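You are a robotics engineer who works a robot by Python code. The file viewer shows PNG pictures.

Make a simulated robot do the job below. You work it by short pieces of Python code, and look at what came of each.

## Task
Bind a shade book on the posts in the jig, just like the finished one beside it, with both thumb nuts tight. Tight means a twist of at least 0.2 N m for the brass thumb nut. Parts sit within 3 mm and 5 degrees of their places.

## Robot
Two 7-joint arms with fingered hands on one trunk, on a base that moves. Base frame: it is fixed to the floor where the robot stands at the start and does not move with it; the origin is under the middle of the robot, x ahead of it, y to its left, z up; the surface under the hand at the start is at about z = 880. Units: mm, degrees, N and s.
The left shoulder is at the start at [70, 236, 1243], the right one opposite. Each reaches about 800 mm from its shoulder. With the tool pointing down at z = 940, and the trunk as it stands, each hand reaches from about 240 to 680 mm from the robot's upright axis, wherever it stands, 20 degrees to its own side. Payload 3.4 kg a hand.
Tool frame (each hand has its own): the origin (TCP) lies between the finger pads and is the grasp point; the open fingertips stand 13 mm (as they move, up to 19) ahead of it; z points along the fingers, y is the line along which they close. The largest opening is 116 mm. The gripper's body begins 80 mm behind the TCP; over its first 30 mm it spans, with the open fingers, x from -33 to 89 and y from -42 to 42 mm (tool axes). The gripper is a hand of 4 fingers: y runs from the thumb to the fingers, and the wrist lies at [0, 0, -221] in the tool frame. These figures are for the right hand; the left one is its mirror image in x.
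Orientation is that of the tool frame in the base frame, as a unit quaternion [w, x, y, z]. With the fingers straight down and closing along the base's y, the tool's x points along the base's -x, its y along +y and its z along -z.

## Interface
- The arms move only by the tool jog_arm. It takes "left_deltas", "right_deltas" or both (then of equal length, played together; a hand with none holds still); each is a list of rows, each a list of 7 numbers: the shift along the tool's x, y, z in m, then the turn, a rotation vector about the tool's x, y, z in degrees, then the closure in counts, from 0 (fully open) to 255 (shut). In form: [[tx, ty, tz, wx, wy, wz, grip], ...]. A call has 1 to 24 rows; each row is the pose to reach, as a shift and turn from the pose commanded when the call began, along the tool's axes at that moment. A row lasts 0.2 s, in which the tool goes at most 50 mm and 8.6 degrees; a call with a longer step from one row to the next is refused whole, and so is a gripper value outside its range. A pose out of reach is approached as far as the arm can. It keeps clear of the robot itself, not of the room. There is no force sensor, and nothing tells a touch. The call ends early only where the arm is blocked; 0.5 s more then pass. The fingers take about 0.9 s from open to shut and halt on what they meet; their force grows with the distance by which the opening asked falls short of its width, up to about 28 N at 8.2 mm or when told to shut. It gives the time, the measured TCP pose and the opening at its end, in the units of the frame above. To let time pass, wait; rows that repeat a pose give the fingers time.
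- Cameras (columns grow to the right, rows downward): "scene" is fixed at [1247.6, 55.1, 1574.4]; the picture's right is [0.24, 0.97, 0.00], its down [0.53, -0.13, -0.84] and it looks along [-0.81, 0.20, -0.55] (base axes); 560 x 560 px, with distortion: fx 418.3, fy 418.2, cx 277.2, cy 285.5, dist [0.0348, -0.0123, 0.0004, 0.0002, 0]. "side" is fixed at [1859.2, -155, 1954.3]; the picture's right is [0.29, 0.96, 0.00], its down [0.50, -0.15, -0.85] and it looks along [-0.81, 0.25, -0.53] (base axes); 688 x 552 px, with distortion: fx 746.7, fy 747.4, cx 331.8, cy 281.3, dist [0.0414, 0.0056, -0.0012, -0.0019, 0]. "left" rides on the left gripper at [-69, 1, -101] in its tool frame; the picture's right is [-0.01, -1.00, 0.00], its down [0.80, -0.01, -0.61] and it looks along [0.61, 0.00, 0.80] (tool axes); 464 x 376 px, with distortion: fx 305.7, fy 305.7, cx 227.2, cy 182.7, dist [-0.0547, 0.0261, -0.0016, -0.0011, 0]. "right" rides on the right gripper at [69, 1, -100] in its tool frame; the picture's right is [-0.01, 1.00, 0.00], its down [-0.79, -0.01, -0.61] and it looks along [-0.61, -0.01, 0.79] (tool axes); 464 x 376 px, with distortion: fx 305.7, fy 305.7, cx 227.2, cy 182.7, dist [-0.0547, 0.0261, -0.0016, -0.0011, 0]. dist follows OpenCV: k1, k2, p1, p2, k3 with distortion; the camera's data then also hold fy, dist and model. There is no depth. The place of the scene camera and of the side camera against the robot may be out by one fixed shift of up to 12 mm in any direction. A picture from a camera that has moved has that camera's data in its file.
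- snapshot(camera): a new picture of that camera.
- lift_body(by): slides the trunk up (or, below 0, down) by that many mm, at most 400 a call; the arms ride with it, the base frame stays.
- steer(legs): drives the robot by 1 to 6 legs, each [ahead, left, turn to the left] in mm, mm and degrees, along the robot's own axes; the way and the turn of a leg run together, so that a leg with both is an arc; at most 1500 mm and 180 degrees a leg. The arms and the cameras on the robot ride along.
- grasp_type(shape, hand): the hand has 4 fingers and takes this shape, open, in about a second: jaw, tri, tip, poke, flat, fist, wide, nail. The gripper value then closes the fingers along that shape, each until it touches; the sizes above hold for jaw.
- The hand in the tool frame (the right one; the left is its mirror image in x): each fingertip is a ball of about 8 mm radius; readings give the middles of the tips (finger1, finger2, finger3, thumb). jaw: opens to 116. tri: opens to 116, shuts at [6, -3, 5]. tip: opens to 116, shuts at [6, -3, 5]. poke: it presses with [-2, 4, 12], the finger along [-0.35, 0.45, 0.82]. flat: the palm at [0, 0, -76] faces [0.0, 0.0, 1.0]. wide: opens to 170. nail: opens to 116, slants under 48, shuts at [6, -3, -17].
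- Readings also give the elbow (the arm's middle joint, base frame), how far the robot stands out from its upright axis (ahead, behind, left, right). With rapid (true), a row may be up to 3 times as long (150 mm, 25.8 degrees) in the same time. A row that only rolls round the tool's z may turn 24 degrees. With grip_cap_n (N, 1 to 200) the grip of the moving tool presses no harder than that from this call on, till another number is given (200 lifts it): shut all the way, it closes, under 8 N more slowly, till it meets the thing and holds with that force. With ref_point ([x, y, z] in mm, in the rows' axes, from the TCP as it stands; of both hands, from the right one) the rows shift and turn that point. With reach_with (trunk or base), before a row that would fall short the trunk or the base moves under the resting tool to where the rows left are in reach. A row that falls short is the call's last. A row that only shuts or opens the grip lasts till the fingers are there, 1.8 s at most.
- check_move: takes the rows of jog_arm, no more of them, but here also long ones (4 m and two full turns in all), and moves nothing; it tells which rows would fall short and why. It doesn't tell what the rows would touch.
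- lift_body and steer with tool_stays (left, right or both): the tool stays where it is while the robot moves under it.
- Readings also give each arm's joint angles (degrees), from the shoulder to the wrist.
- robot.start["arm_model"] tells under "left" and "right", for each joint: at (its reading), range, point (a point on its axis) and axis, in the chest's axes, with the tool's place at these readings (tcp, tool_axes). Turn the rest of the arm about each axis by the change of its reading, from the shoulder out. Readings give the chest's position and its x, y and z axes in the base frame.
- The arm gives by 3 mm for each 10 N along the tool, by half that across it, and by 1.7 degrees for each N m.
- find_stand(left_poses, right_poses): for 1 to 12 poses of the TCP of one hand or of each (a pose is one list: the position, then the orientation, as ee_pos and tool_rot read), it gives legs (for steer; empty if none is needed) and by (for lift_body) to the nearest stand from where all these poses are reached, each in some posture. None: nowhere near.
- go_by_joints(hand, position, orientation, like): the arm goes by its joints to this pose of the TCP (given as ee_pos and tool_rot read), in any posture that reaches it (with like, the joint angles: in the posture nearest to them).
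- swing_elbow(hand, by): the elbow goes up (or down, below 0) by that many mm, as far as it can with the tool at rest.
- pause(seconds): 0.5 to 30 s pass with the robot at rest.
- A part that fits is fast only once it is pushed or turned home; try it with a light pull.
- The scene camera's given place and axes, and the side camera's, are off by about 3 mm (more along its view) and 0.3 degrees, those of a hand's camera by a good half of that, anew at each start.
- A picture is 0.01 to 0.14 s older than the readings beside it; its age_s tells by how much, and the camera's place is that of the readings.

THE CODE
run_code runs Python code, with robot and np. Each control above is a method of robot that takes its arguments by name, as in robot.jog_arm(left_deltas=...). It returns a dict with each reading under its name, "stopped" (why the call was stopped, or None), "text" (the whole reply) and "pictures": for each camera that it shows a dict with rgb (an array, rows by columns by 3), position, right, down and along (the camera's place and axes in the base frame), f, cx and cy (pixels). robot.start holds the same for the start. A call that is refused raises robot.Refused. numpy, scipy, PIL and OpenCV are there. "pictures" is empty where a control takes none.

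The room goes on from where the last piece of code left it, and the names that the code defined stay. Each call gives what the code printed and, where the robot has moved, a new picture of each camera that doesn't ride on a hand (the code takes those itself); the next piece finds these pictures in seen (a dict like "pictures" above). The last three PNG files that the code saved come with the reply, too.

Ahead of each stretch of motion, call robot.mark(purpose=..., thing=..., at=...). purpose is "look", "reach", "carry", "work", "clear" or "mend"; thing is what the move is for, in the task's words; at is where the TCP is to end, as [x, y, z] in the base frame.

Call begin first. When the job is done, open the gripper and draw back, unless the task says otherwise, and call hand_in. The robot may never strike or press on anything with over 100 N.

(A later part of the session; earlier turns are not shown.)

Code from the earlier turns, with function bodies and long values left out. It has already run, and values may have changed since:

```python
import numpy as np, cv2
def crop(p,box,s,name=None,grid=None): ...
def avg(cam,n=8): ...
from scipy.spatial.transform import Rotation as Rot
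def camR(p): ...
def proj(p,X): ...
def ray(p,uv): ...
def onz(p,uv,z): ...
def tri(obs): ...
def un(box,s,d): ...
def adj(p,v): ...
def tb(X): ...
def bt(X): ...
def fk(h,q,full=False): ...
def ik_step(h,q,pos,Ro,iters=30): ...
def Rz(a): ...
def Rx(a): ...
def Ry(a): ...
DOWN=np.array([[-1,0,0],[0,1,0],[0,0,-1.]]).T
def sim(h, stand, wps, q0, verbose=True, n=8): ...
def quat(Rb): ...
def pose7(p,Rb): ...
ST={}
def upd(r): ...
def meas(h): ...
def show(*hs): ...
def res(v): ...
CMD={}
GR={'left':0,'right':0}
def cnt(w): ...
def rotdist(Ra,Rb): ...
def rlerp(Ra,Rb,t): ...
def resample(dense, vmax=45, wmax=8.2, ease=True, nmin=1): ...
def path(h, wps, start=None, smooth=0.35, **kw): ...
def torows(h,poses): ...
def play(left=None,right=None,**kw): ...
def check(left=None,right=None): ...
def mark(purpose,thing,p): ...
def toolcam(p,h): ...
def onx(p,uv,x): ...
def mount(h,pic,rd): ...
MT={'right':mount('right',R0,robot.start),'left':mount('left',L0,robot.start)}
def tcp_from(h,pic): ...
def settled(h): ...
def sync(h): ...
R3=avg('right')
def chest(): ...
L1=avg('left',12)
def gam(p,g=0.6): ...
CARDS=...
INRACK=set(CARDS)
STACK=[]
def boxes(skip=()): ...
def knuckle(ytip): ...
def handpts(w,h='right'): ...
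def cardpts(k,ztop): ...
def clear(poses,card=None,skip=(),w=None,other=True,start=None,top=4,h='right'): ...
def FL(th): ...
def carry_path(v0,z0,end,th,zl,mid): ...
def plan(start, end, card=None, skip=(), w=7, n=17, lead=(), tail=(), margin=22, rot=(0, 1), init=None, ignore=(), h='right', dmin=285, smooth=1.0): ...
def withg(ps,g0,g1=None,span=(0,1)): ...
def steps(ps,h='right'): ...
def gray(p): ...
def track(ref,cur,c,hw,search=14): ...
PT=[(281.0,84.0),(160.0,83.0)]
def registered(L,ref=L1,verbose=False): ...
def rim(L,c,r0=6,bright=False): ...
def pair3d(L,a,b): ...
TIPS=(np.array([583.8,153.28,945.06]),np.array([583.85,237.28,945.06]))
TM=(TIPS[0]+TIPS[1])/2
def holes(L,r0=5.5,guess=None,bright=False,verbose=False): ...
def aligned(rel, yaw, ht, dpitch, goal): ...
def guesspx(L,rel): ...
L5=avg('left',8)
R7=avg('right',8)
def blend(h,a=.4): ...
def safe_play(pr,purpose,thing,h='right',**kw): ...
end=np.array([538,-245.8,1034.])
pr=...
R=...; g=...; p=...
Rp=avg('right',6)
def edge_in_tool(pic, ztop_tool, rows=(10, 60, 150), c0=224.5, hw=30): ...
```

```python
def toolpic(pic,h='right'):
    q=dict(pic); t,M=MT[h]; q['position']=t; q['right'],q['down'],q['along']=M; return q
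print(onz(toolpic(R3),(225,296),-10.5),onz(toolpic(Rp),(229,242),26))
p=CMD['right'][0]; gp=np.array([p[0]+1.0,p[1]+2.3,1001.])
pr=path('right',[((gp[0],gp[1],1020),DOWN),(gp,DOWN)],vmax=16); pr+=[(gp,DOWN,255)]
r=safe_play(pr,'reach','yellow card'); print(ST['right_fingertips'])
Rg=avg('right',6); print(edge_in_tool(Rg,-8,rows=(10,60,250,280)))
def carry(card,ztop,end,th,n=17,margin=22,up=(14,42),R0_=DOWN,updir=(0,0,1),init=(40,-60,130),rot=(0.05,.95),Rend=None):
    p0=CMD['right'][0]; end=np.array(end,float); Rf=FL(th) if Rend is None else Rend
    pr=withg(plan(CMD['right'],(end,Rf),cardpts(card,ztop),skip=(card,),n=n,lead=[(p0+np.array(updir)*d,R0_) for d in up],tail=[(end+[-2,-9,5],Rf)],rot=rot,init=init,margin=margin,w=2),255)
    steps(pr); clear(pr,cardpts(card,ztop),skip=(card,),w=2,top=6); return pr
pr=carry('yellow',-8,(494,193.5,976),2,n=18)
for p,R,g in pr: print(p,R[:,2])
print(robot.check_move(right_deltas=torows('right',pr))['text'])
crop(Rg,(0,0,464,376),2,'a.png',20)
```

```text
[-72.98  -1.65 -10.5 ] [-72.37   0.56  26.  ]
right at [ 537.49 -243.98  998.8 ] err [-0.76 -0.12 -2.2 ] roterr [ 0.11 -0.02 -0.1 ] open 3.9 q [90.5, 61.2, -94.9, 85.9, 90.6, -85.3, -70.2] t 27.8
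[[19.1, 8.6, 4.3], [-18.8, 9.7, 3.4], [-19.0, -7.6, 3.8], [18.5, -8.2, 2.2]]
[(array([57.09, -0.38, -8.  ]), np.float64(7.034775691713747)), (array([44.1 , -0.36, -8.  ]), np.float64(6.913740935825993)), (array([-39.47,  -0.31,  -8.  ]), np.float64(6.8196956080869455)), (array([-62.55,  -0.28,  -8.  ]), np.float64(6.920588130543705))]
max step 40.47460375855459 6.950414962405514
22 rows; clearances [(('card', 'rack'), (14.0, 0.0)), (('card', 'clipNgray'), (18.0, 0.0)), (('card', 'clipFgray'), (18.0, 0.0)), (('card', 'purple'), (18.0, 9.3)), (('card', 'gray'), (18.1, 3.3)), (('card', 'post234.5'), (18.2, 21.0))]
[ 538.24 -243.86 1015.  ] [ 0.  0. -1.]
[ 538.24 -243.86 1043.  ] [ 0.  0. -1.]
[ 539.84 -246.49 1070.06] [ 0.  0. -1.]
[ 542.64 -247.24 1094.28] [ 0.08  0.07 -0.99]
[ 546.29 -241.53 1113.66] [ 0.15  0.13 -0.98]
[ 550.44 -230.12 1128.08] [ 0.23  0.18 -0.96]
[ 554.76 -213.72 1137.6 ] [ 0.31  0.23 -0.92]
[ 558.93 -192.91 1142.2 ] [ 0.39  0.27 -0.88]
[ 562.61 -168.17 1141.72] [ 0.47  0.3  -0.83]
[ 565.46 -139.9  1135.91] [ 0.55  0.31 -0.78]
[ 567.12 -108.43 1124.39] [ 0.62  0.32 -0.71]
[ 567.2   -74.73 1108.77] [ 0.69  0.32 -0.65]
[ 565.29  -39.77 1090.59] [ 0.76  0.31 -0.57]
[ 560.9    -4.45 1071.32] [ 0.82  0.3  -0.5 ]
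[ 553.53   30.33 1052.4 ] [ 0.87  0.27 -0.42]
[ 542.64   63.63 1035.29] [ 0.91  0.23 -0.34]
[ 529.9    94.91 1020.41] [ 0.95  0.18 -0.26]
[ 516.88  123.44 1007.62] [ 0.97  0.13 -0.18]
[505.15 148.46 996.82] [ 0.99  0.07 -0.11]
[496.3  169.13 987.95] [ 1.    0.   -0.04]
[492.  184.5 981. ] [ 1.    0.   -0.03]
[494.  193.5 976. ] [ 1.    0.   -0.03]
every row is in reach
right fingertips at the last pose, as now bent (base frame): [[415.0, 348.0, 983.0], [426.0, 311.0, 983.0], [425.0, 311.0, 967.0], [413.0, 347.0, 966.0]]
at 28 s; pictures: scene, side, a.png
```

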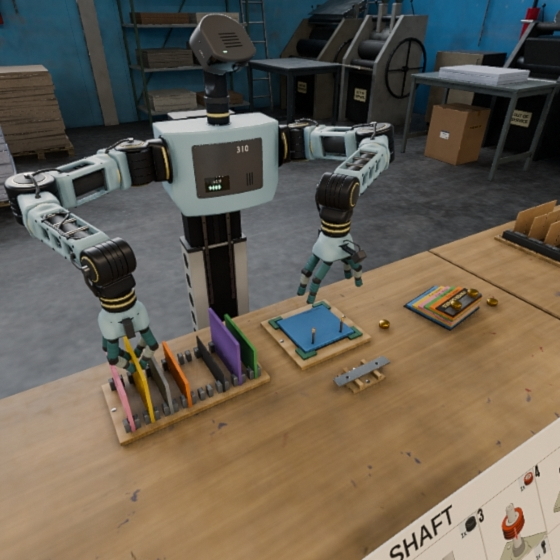

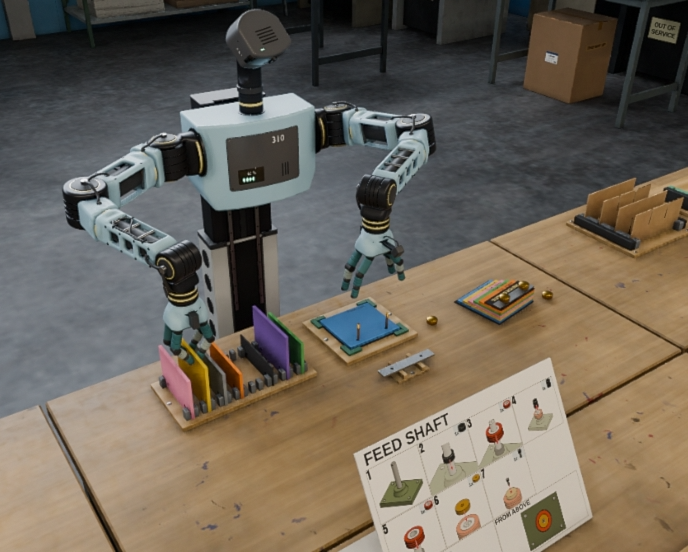

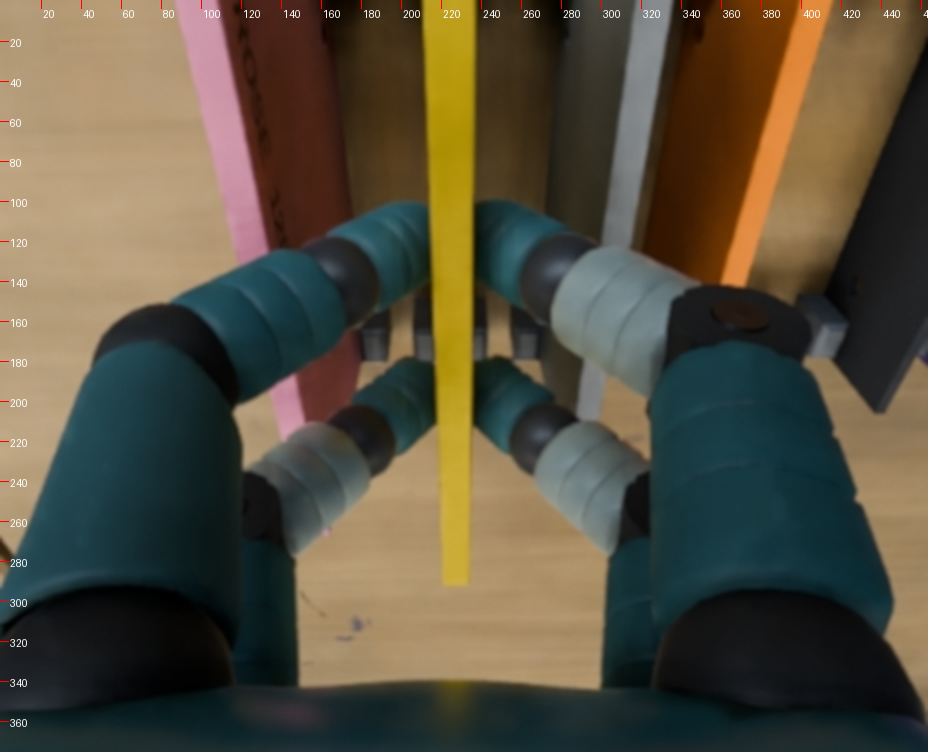

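```python
r=safe_play(pr,'carry','yellow card'); INRACK.discard('yellow')
def look(gz,r0=5.7,bright=False,g=None):
    global Lc,Rc_
    Lc=avg('left',8); Rc_=avg('right',6)
    crop(Lc,(100,10,340,190),5,'a.png',10); crop(gam(Rc_),(100,0,300,140),6,'b.png',10)
    gs=guesspx(Lc,np.array([0,0,gz])) if g is None else g
    if g is None:
        gr=cv2.GaussianBlur(Lc['rgb'].max(2).astype(np.float32),(0,0),2.5); out=[]
        for c in gs:
            x,y=int(c[0]),int(c[1]); w=gr[y-10:y+11,x-10:x+11]; j,i=np.unravel_index(w.argmin(),w.shape); out.append((x-10+i,y-10+j+.7))
        gs=out
    return holes(Lc,r0,gs,bright)
rel,yaw=look(18)
```

```text
right at [492.94 193.14 973.  ] err [-1.06 -0.36 -3.  ] roterr [-0.35 -0.04 -0.05] open 3.9 q [41.7, 8.4, -101.7, 100.7, -48.4, -95.2, 95.6] t 33.4
px [290.39  97.01] 5.82 [161.57  94.76] 5.79 top-face mid rel tips [-1.83 -2.71 17.93] yaw -0.52
at 33 s; pictures: scene, side, a.png, b.png
```

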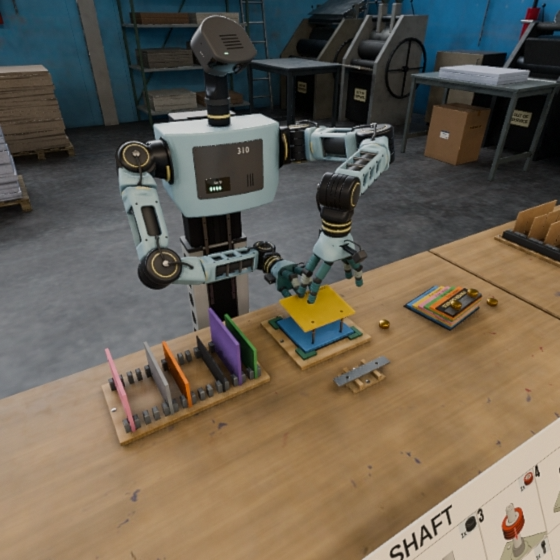

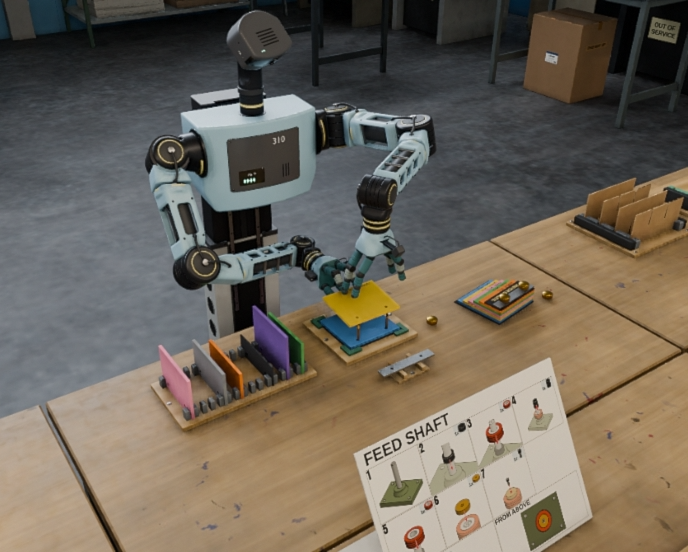

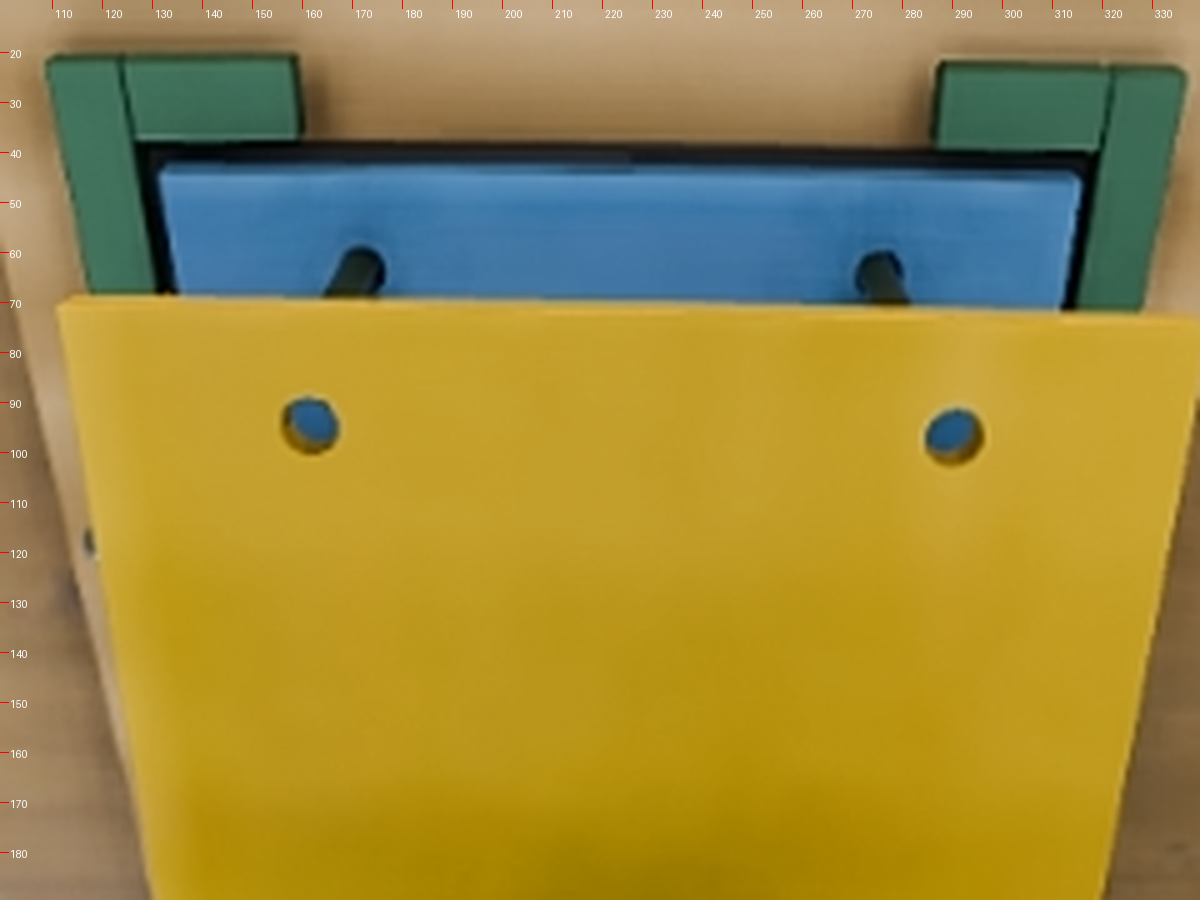

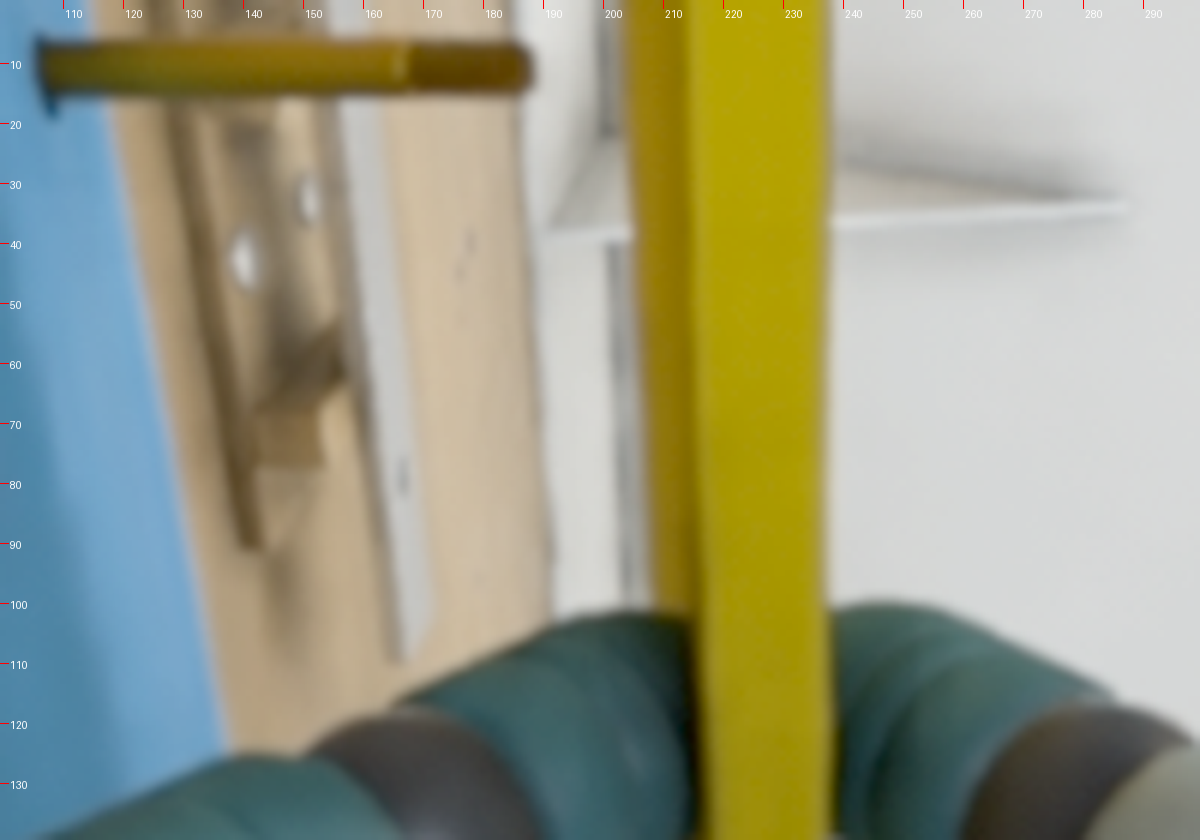

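```python
def retips(L):
    global TIPS,TM
    Lr=registered(L); out=[]
    for c in PT:
        # brass tip only: use the yellow-minus-blue channel so that the card colour does not matter
        q,cc=track(chan(L1),chan(L),c,(6,6),6); out.append(q); print(q,cc)
    T=[tb(onz(Lr,q,945.06)) for q in out]; print('tips',T,np.linalg.norm(T[0]-T[1])); return T
def chan(L):
    a=L['rgb'].astype(np.float32); m=np.clip(a[...,0]-a[...,2],0,255); return {'rgb':np.dstack([m,m,m])}
T5=retips(L5)
```

```text
[282.75  83.95] 0.9612823825771379
[161.76  82.51] 0.959508461350247
tips [array([583.55, 153.39, 945.06]), array([583.95, 237.41, 945.06])] 84.02110076256115
at 33 s; pictures: none, as the robot has not moved
```

```python
TIPS=(np.array([583.7,153.3,945.06]),np.array([583.95,237.3,945.06])); TM=(TIPS[0]+TIPS[1])/2
yaw=yaw+0.14
HT=(0,-3.5,94)
pe,Re=aligned(rel,yaw,HT,0,(0.3,-0.2,rel[2]))
pr=[(pe-[0,0,d],Re,255) for d in (2.5,6.5,9.5,12,15,18.5,21)]
clear([(p+[0,0,-1.5],R,g) for p,R,g in pr[-2:]],None,w=14)
r=safe_play(pr,'carry','yellow card')
Lc=avg('left',6); Rc_=avg('right',6); crop(Lc,(100,10,340,190),5,'a.png',10); crop(gam(Rc_),(0,0,300,240),4,'b.png',10)
```

```text
2 rows; clearances [(('hand', 'st_blue'), (3.6, 1.0)), (('hand', 'cover'), (4.8, 1.0)), (('hand', 'jig'), (8.6, 1.0)), (('hand', 'blk461267'), (19.5, 1.0))]
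right at [496.65 195.05 952.7 ] err [ 0.52 -0.33 -2.3 ] roterr [-0.02 -0.2  -0.08] open 3.9 q [40.3, 7.8, -102.5, 96.3, -49.8, -93.0, 99.1] t 35.2
at 35 s; pictures: scene, side, a.png, b.png
```

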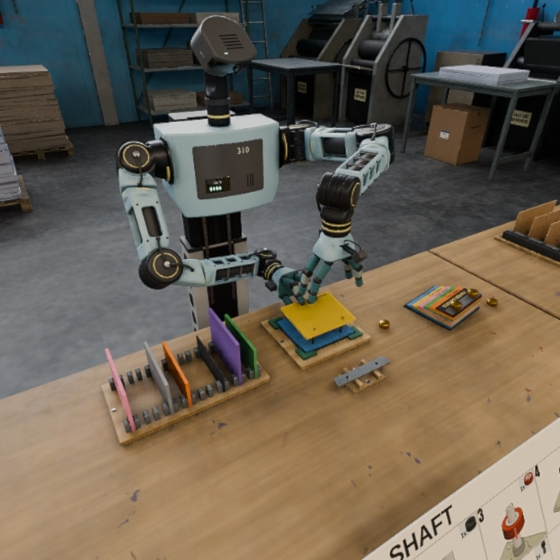

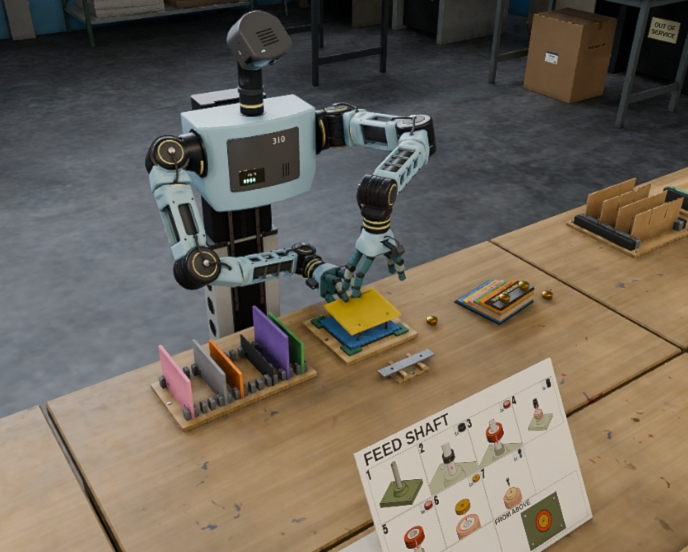

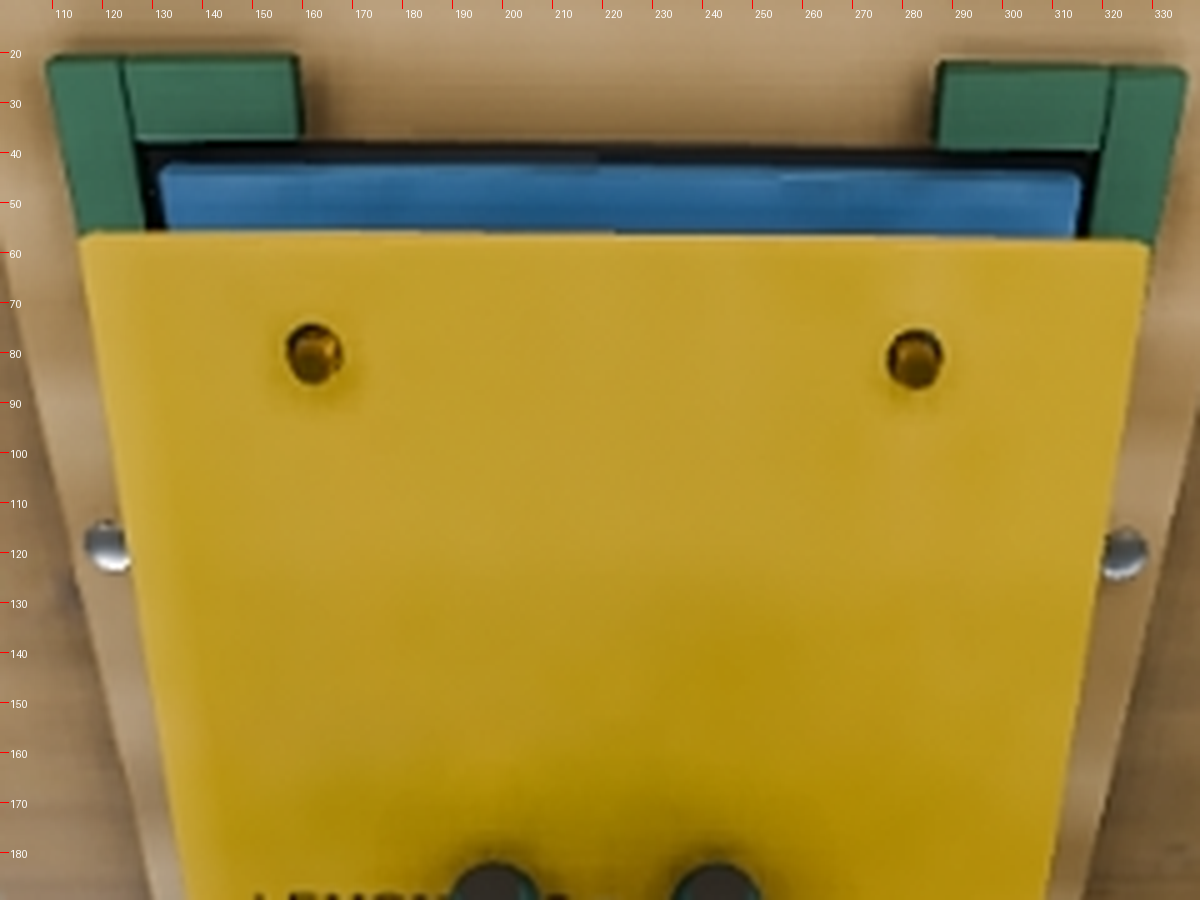

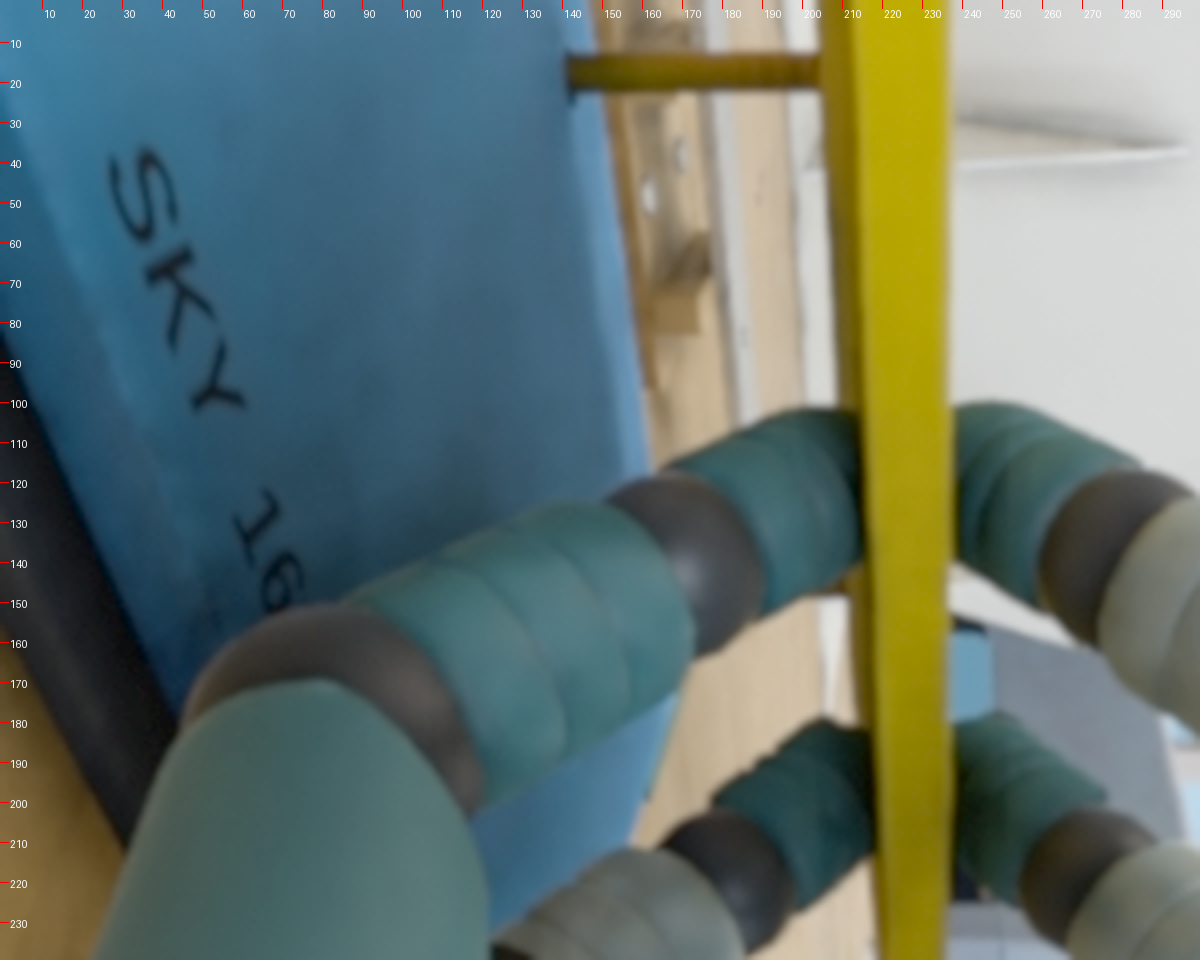

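```python
def release(name,w=14,back=30,up=0.):
    p,R=CMD['right']; g=cnt(w)
    pr=[(p+[-.5,0,up*.4],R,cnt(w-6)),(p+[-.7,0,up],R,g),(p+[-3,0,up],R,g),(p+[-9,0,up],R,g),(p+[-16,0,up+.5],R,g),(p+[-23,0,up+2],R,g),(p+[-back,0,up+6],R,cnt(w+3))]
    clear(pr,None); return safe_play(pr,'clear',name)
r=release('yellow card',up=1.0); STACK.append('yellow'); blend('right')
Lc=avg('left',6); crop(Lc,(100,10,340,200),5,'a.png',10)
end=np.array([538,-282,1017.])
pr=withg(plan(CMD['right'],(end,DOWN),None,w=22,n=15,tail=[(end+[0,4,9],DOWN)],rot=(0.0,1),init=(40,0,90),margin=22),GR['right'],cnt(22),(0,.3))
steps(pr); clear(pr,None,top=6)
print(robot.check_move(right_deltas=torows('right',pr))['text'])
```

```text
7 rows; clearances [(('hand', 'st_blue'), (5.7, 1.0)), (('hand', 'cover'), (7.4, 1.0)), (('hand', 'jig'), (11.1, 1.0)), (('hand', 'blk461267'), (20.5, 1.0))]
right at [466.06 195.14 960.4 ] err [-0.07 -0.24 -1.6 ] roterr [-0.02 -0.2  -0.08] open 15.7 q [39.1, 7.9, -104.7, 100.9, -51.5, -97.7, 96.8] t 37.7
max step 42.98361273383762 7.418297552461278
17 rows; clearances [(('hand', 'pink'), (15.6, 16.0)), (('hand', 'purple'), (16.7, 4.7)), (('hand', 'blk461118'), (29.5, 0.0)), (('hand', 'green'), (29.8, 3.3)), (('hand', 'otherhand'), (31.2, 2.7)), (('hand', 'st_blue'), (32.9, 0.0))]
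every row is in reach
right fingertips at the last pose, as now bent (base frame): [[574.0, -104.0, 1012.0], [610.0, -93.0, 1012.0], [619.0, -123.0, 1013.0], [583.0, -134.0, 1013.0]]
at 38 s; pictures: scene, side, a.png
```

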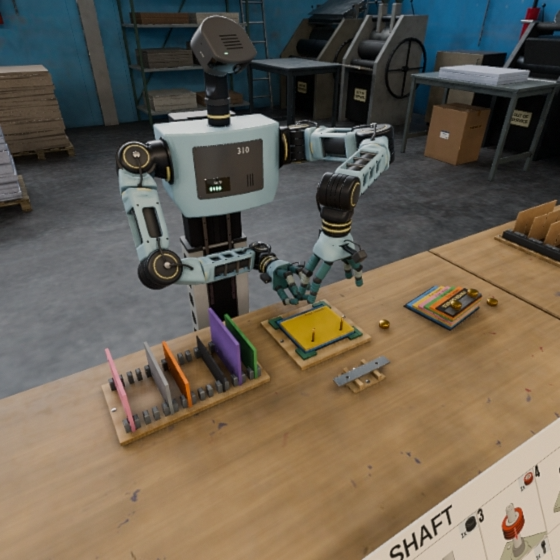

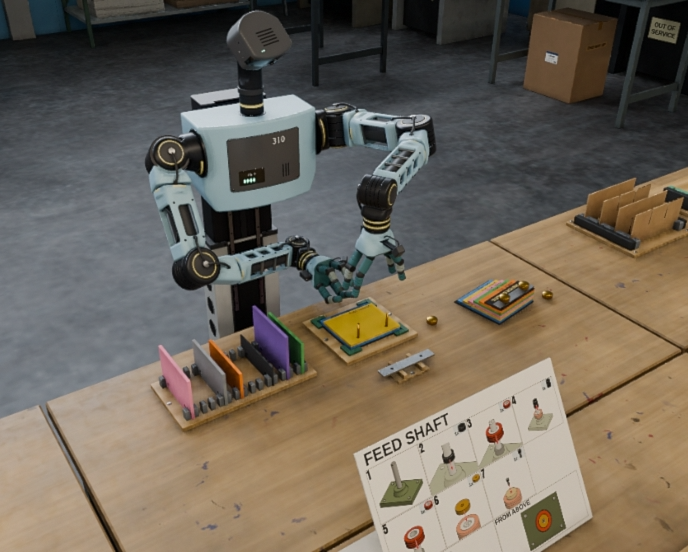

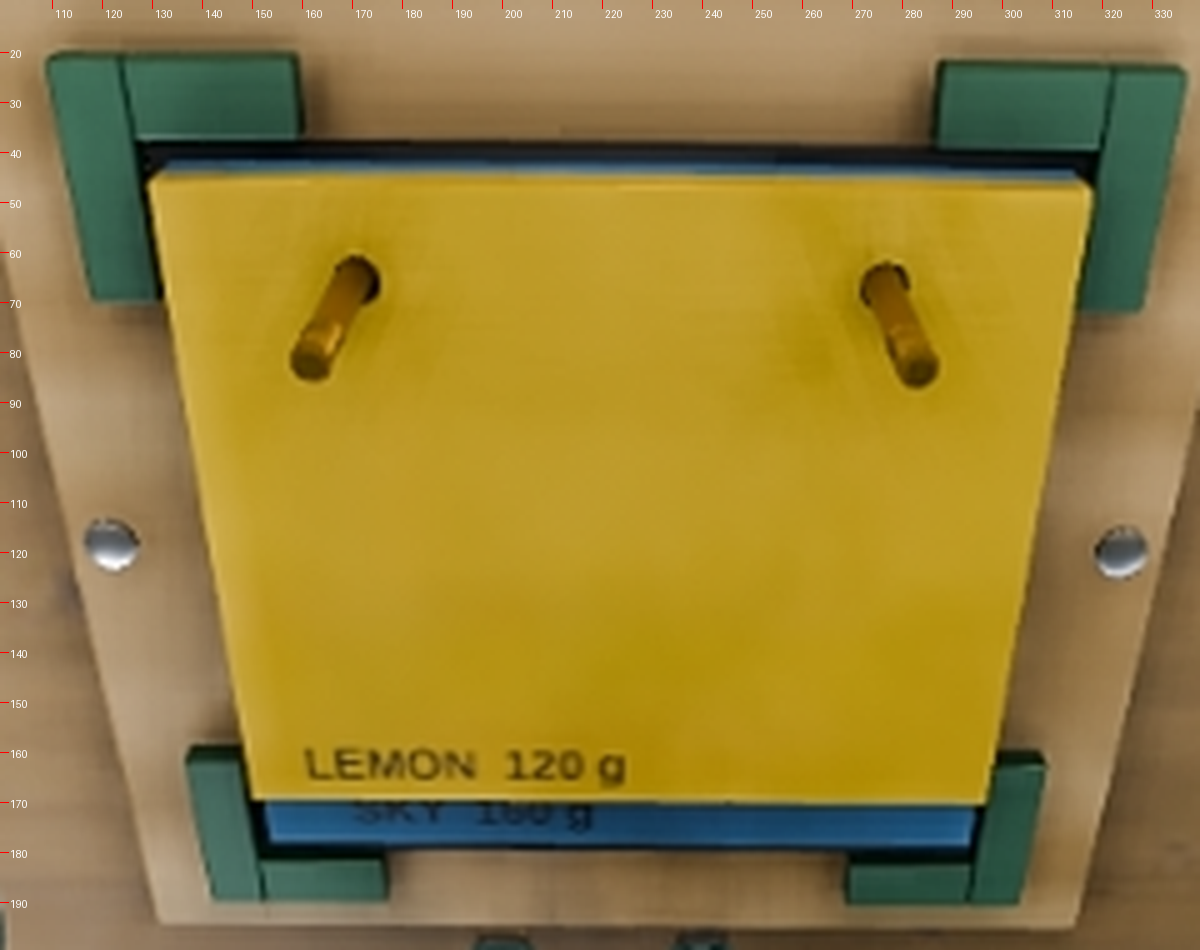

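```python
r=safe_play(pr,'reach','pink card'); blend('right')
Rp=avg('right',6); crop(Rp,(0,0,464,376),2,'a.png',20)
e=edge_in_tool(Rp,CMD['right'][0][2]-992.7,rows=(10,60,160,230),hw=22); print(e)
```

```text
right at [ 535.9  -282.91 1017.2 ] err [-2.1  -0.91  0.2 ] roterr [-0.11  0.02 -0.1 ] open 21.1 q [99.4, 62.4, -103.5, 81.0, 95.0, -85.6, -76.9] t 42.1
[(array([52.73, -0.69, 24.54]), np.float64(6.896526474872711)), (array([35.12, -0.61, 24.54]), np.float64(6.847251345175138)), (array([-11.84,  -0.49,  24.54]), np.float64(6.6745367927743455)), (array([-60.34,  -0.63,  24.54]), np.float64(6.609082473651952))]
at 42 s; pictures: scene, side, a.png
```

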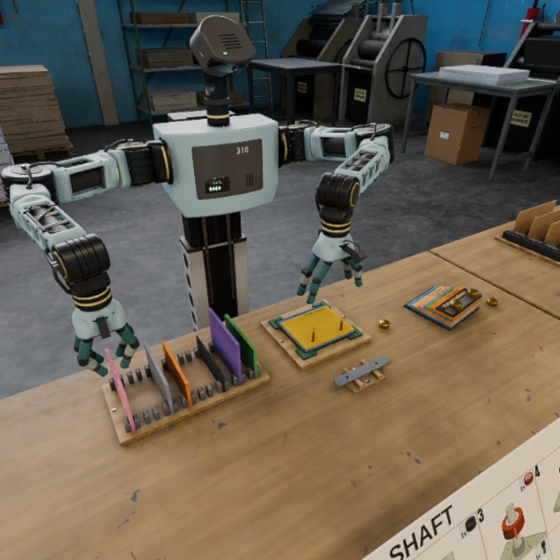

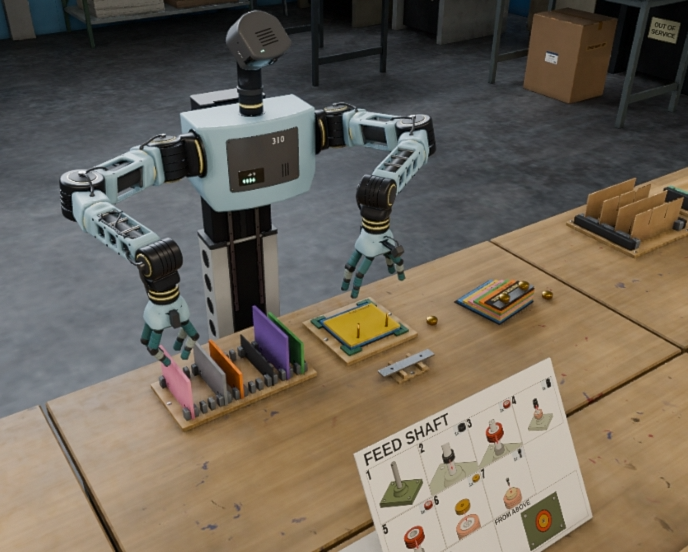

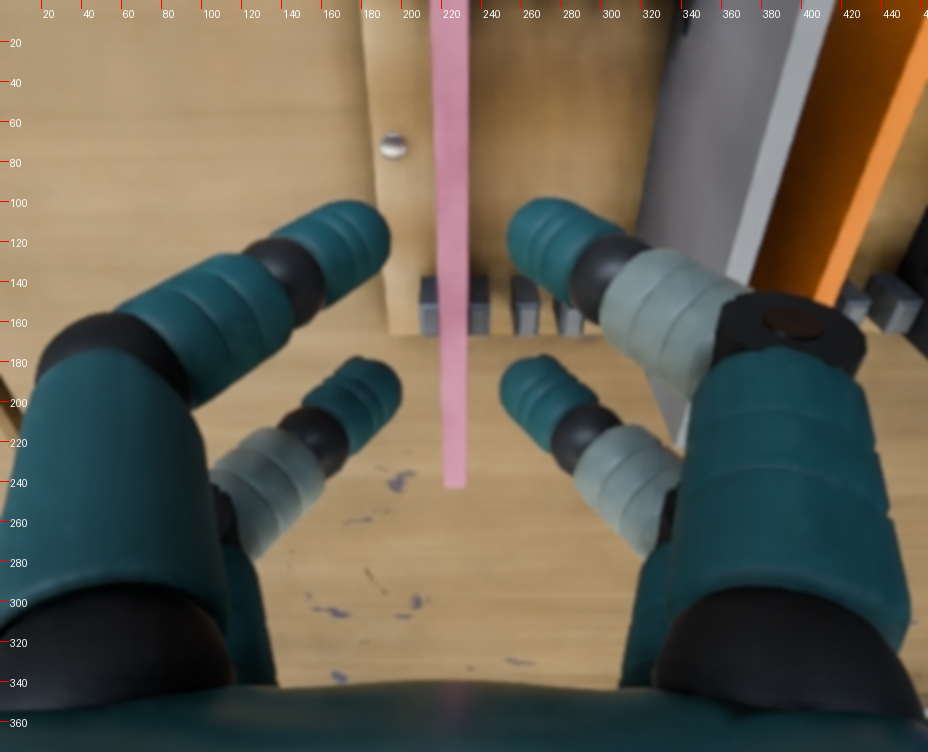

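```python
p=CMD['right'][0]; gp=np.array([p[0]+0.5,p[1]+0.5,986.])
pr=path('right',[((gp[0],gp[1],1005),DOWN),(gp,DOWN)],vmax=16); pr+=[(gp,DOWN,255)]
r=safe_play(pr,'reach','pink card'); print(ST['right_fingertips'])
pr=carry('pink',-7,(510.5,195,976),4,n=18)
print(robot.check_move(right_deltas=torows('right',pr))['text'])
seq=[CMD['right']]+pr
ok=2.5<ST['right_opening']<6 and max(np.linalg.norm(b[0]-a[0]) for a,b in zip(seq,seq[1:]))<49
if ok:
    r=safe_play(pr,'carry','pink card')
    if r: INRACK.discard('pink'); rel,yaw=look(17)
```

```text
right at [ 536.15 -280.37  985.4 ] err [-1.95  1.66 -0.6 ] roterr [ 0.02  0.11 -0.1 ] open 3.1 q [95.6, 62.0, -103.9, 80.9, 93.9, -81.6, -76.6] t 44.3
[[19.3, 7.0, 4.5], [-18.6, 7.1, 4.7], [-19.1, -8.1, 4.3], [18.7, -8.3, 4.6]]
max step 39.6995275816604 6.884099569208132
22 rows; clearances [(('card', 'rack'), (14.5, 0.0)), (('card', 'post234.5'), (15.9, 21.0)), (('card', 'post150.5'), (16.0, 21.0)), (('card', 'purple'), (17.3, 9.3)), (('card', 'clipNyellow'), (18.2, 0.0)), (('card', 'clipFyellow'), (18.2, 0.0))]
every row is in reach
right fingertips at the last pose, as now bent (base frame): [[431.0, 355.0, 981.0], [442.0, 319.0, 981.0], [440.0, 318.0, 965.0], [429.0, 354.0, 965.0]]
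right at [512.85 196.08 974.7 ] err [ 2.35  1.08 -1.3 ] roterr [-0.17  0.31  0.01] open 3.9 q [48.6, 6.9, -104.3, 99.9, -39.2, -96.2, 98.8] t 50.1
px [286.97  89.47] 5.83 [157.55  88.08] 5.97 top-face mid rel tips [ 2.39 -0.02 15.88] yaw -0.06
at 50 s; pictures: scene, side, a.png, b.png
```

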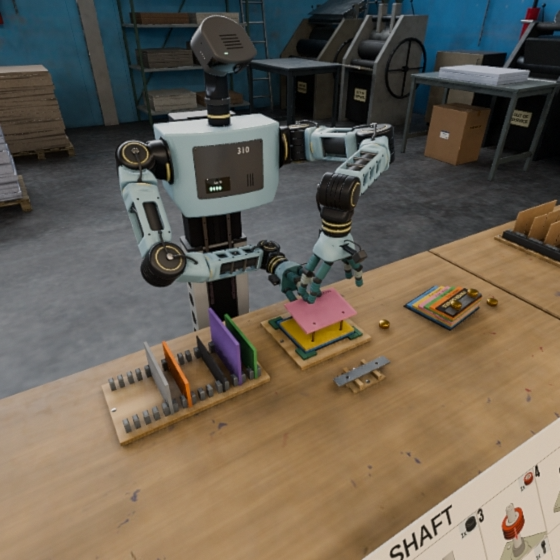

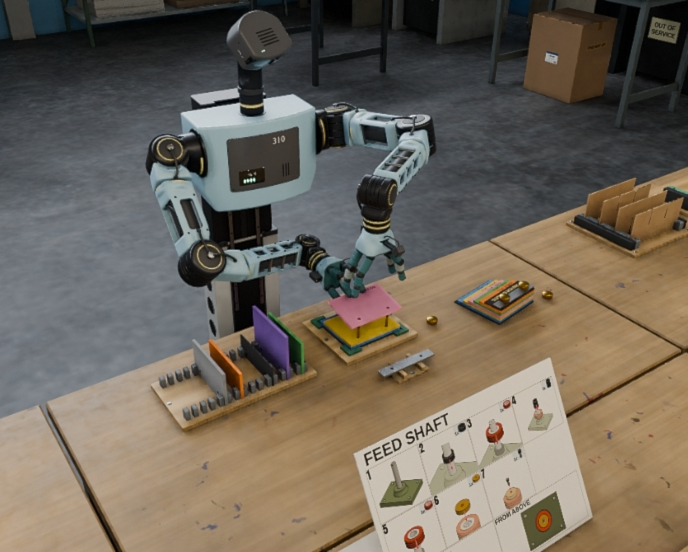

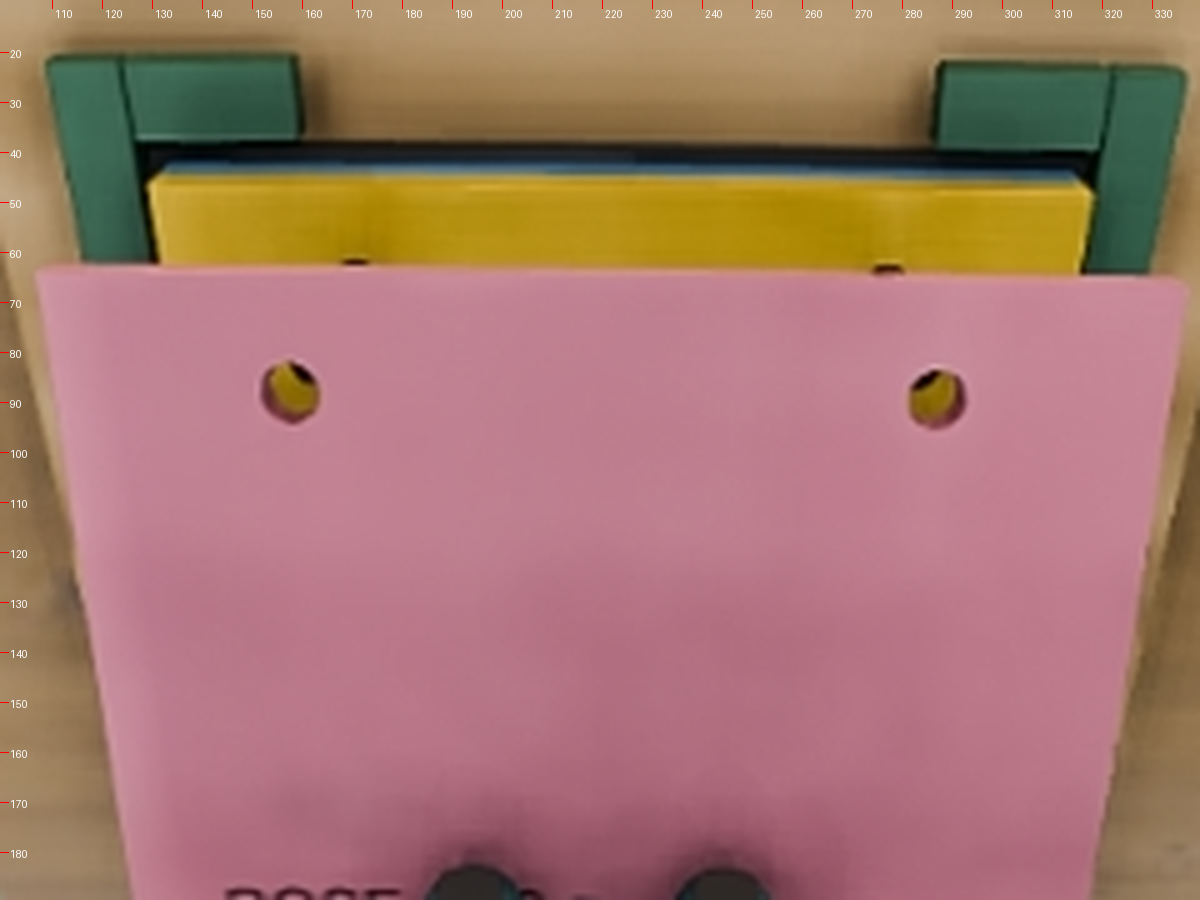

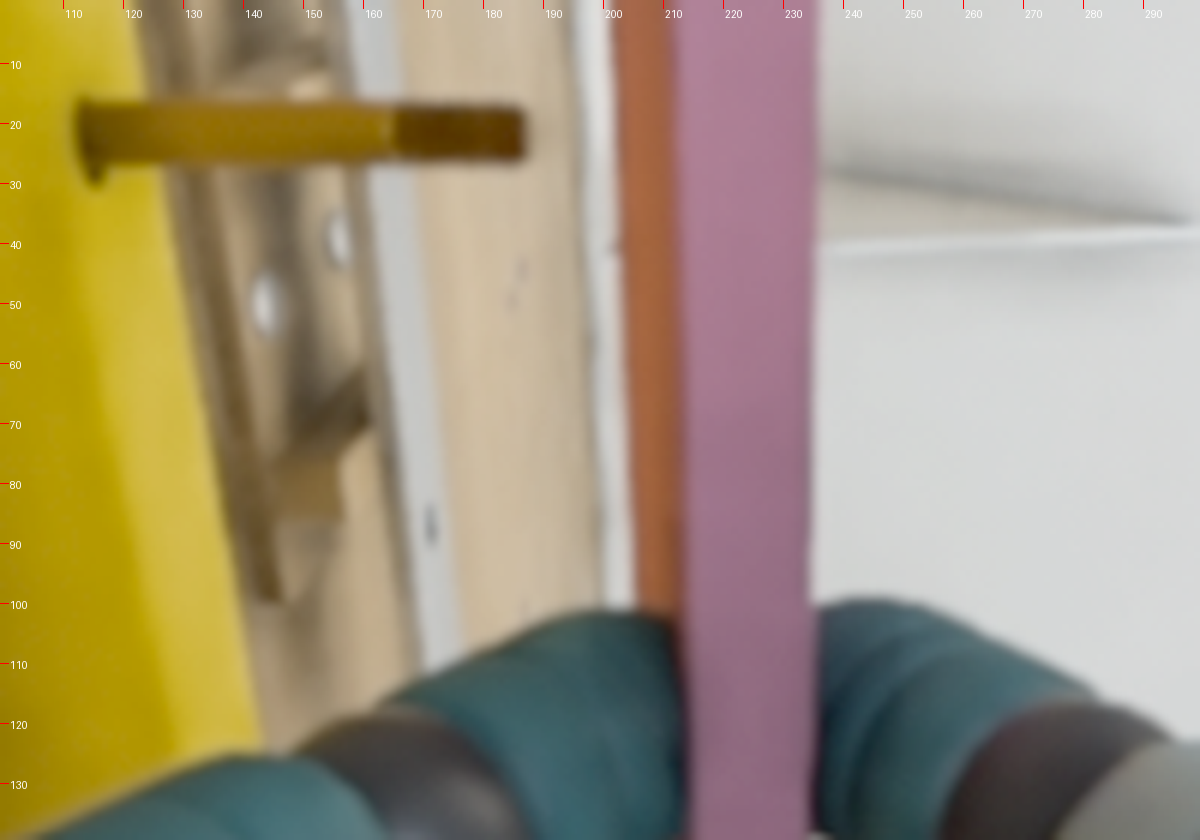

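```python
HT=(0,-3.5,79)
pe,Re=aligned(rel,yaw,HT,0,(0.35,-0.1,rel[2]))
pr=[(pe-[0,0,d],Re,255) for d in (2,5.5,8,10.5,13.5,17)]
clear([(p+[0,0,-1.3],R,g) for p,R,g in pr[-2:]],None,w=14)
r=safe_play(pr,'carry','pink card')
Lc=avg('left',6); Rc_=avg('right',6); crop(Lc,(100,10,340,190),5,'a.png',10); crop(gam(Rc_),(0,0,300,240),4,'b.png',10)
```

```text
2 rows; clearances [(('hand', 'st_blue'), (3.2, 1.0)), (('hand', 'st_yellow'), (4.9, 1.0)), (('hand', 'cover'), (10.2, 1.0)), (('hand', 'jig'), (14.2, 1.0))]
right at [507.96 193.39 956.4 ] err [-0.51 -1.45 -2.6 ] roterr [-0.19 -0.21 -0.09] open 3.6 q [46.7, 6.5, -105.8, 96.8, -41.4, -95.4, 101.2] t 51.8
at 52 s; pictures: scene, side, a.png, b.png
```

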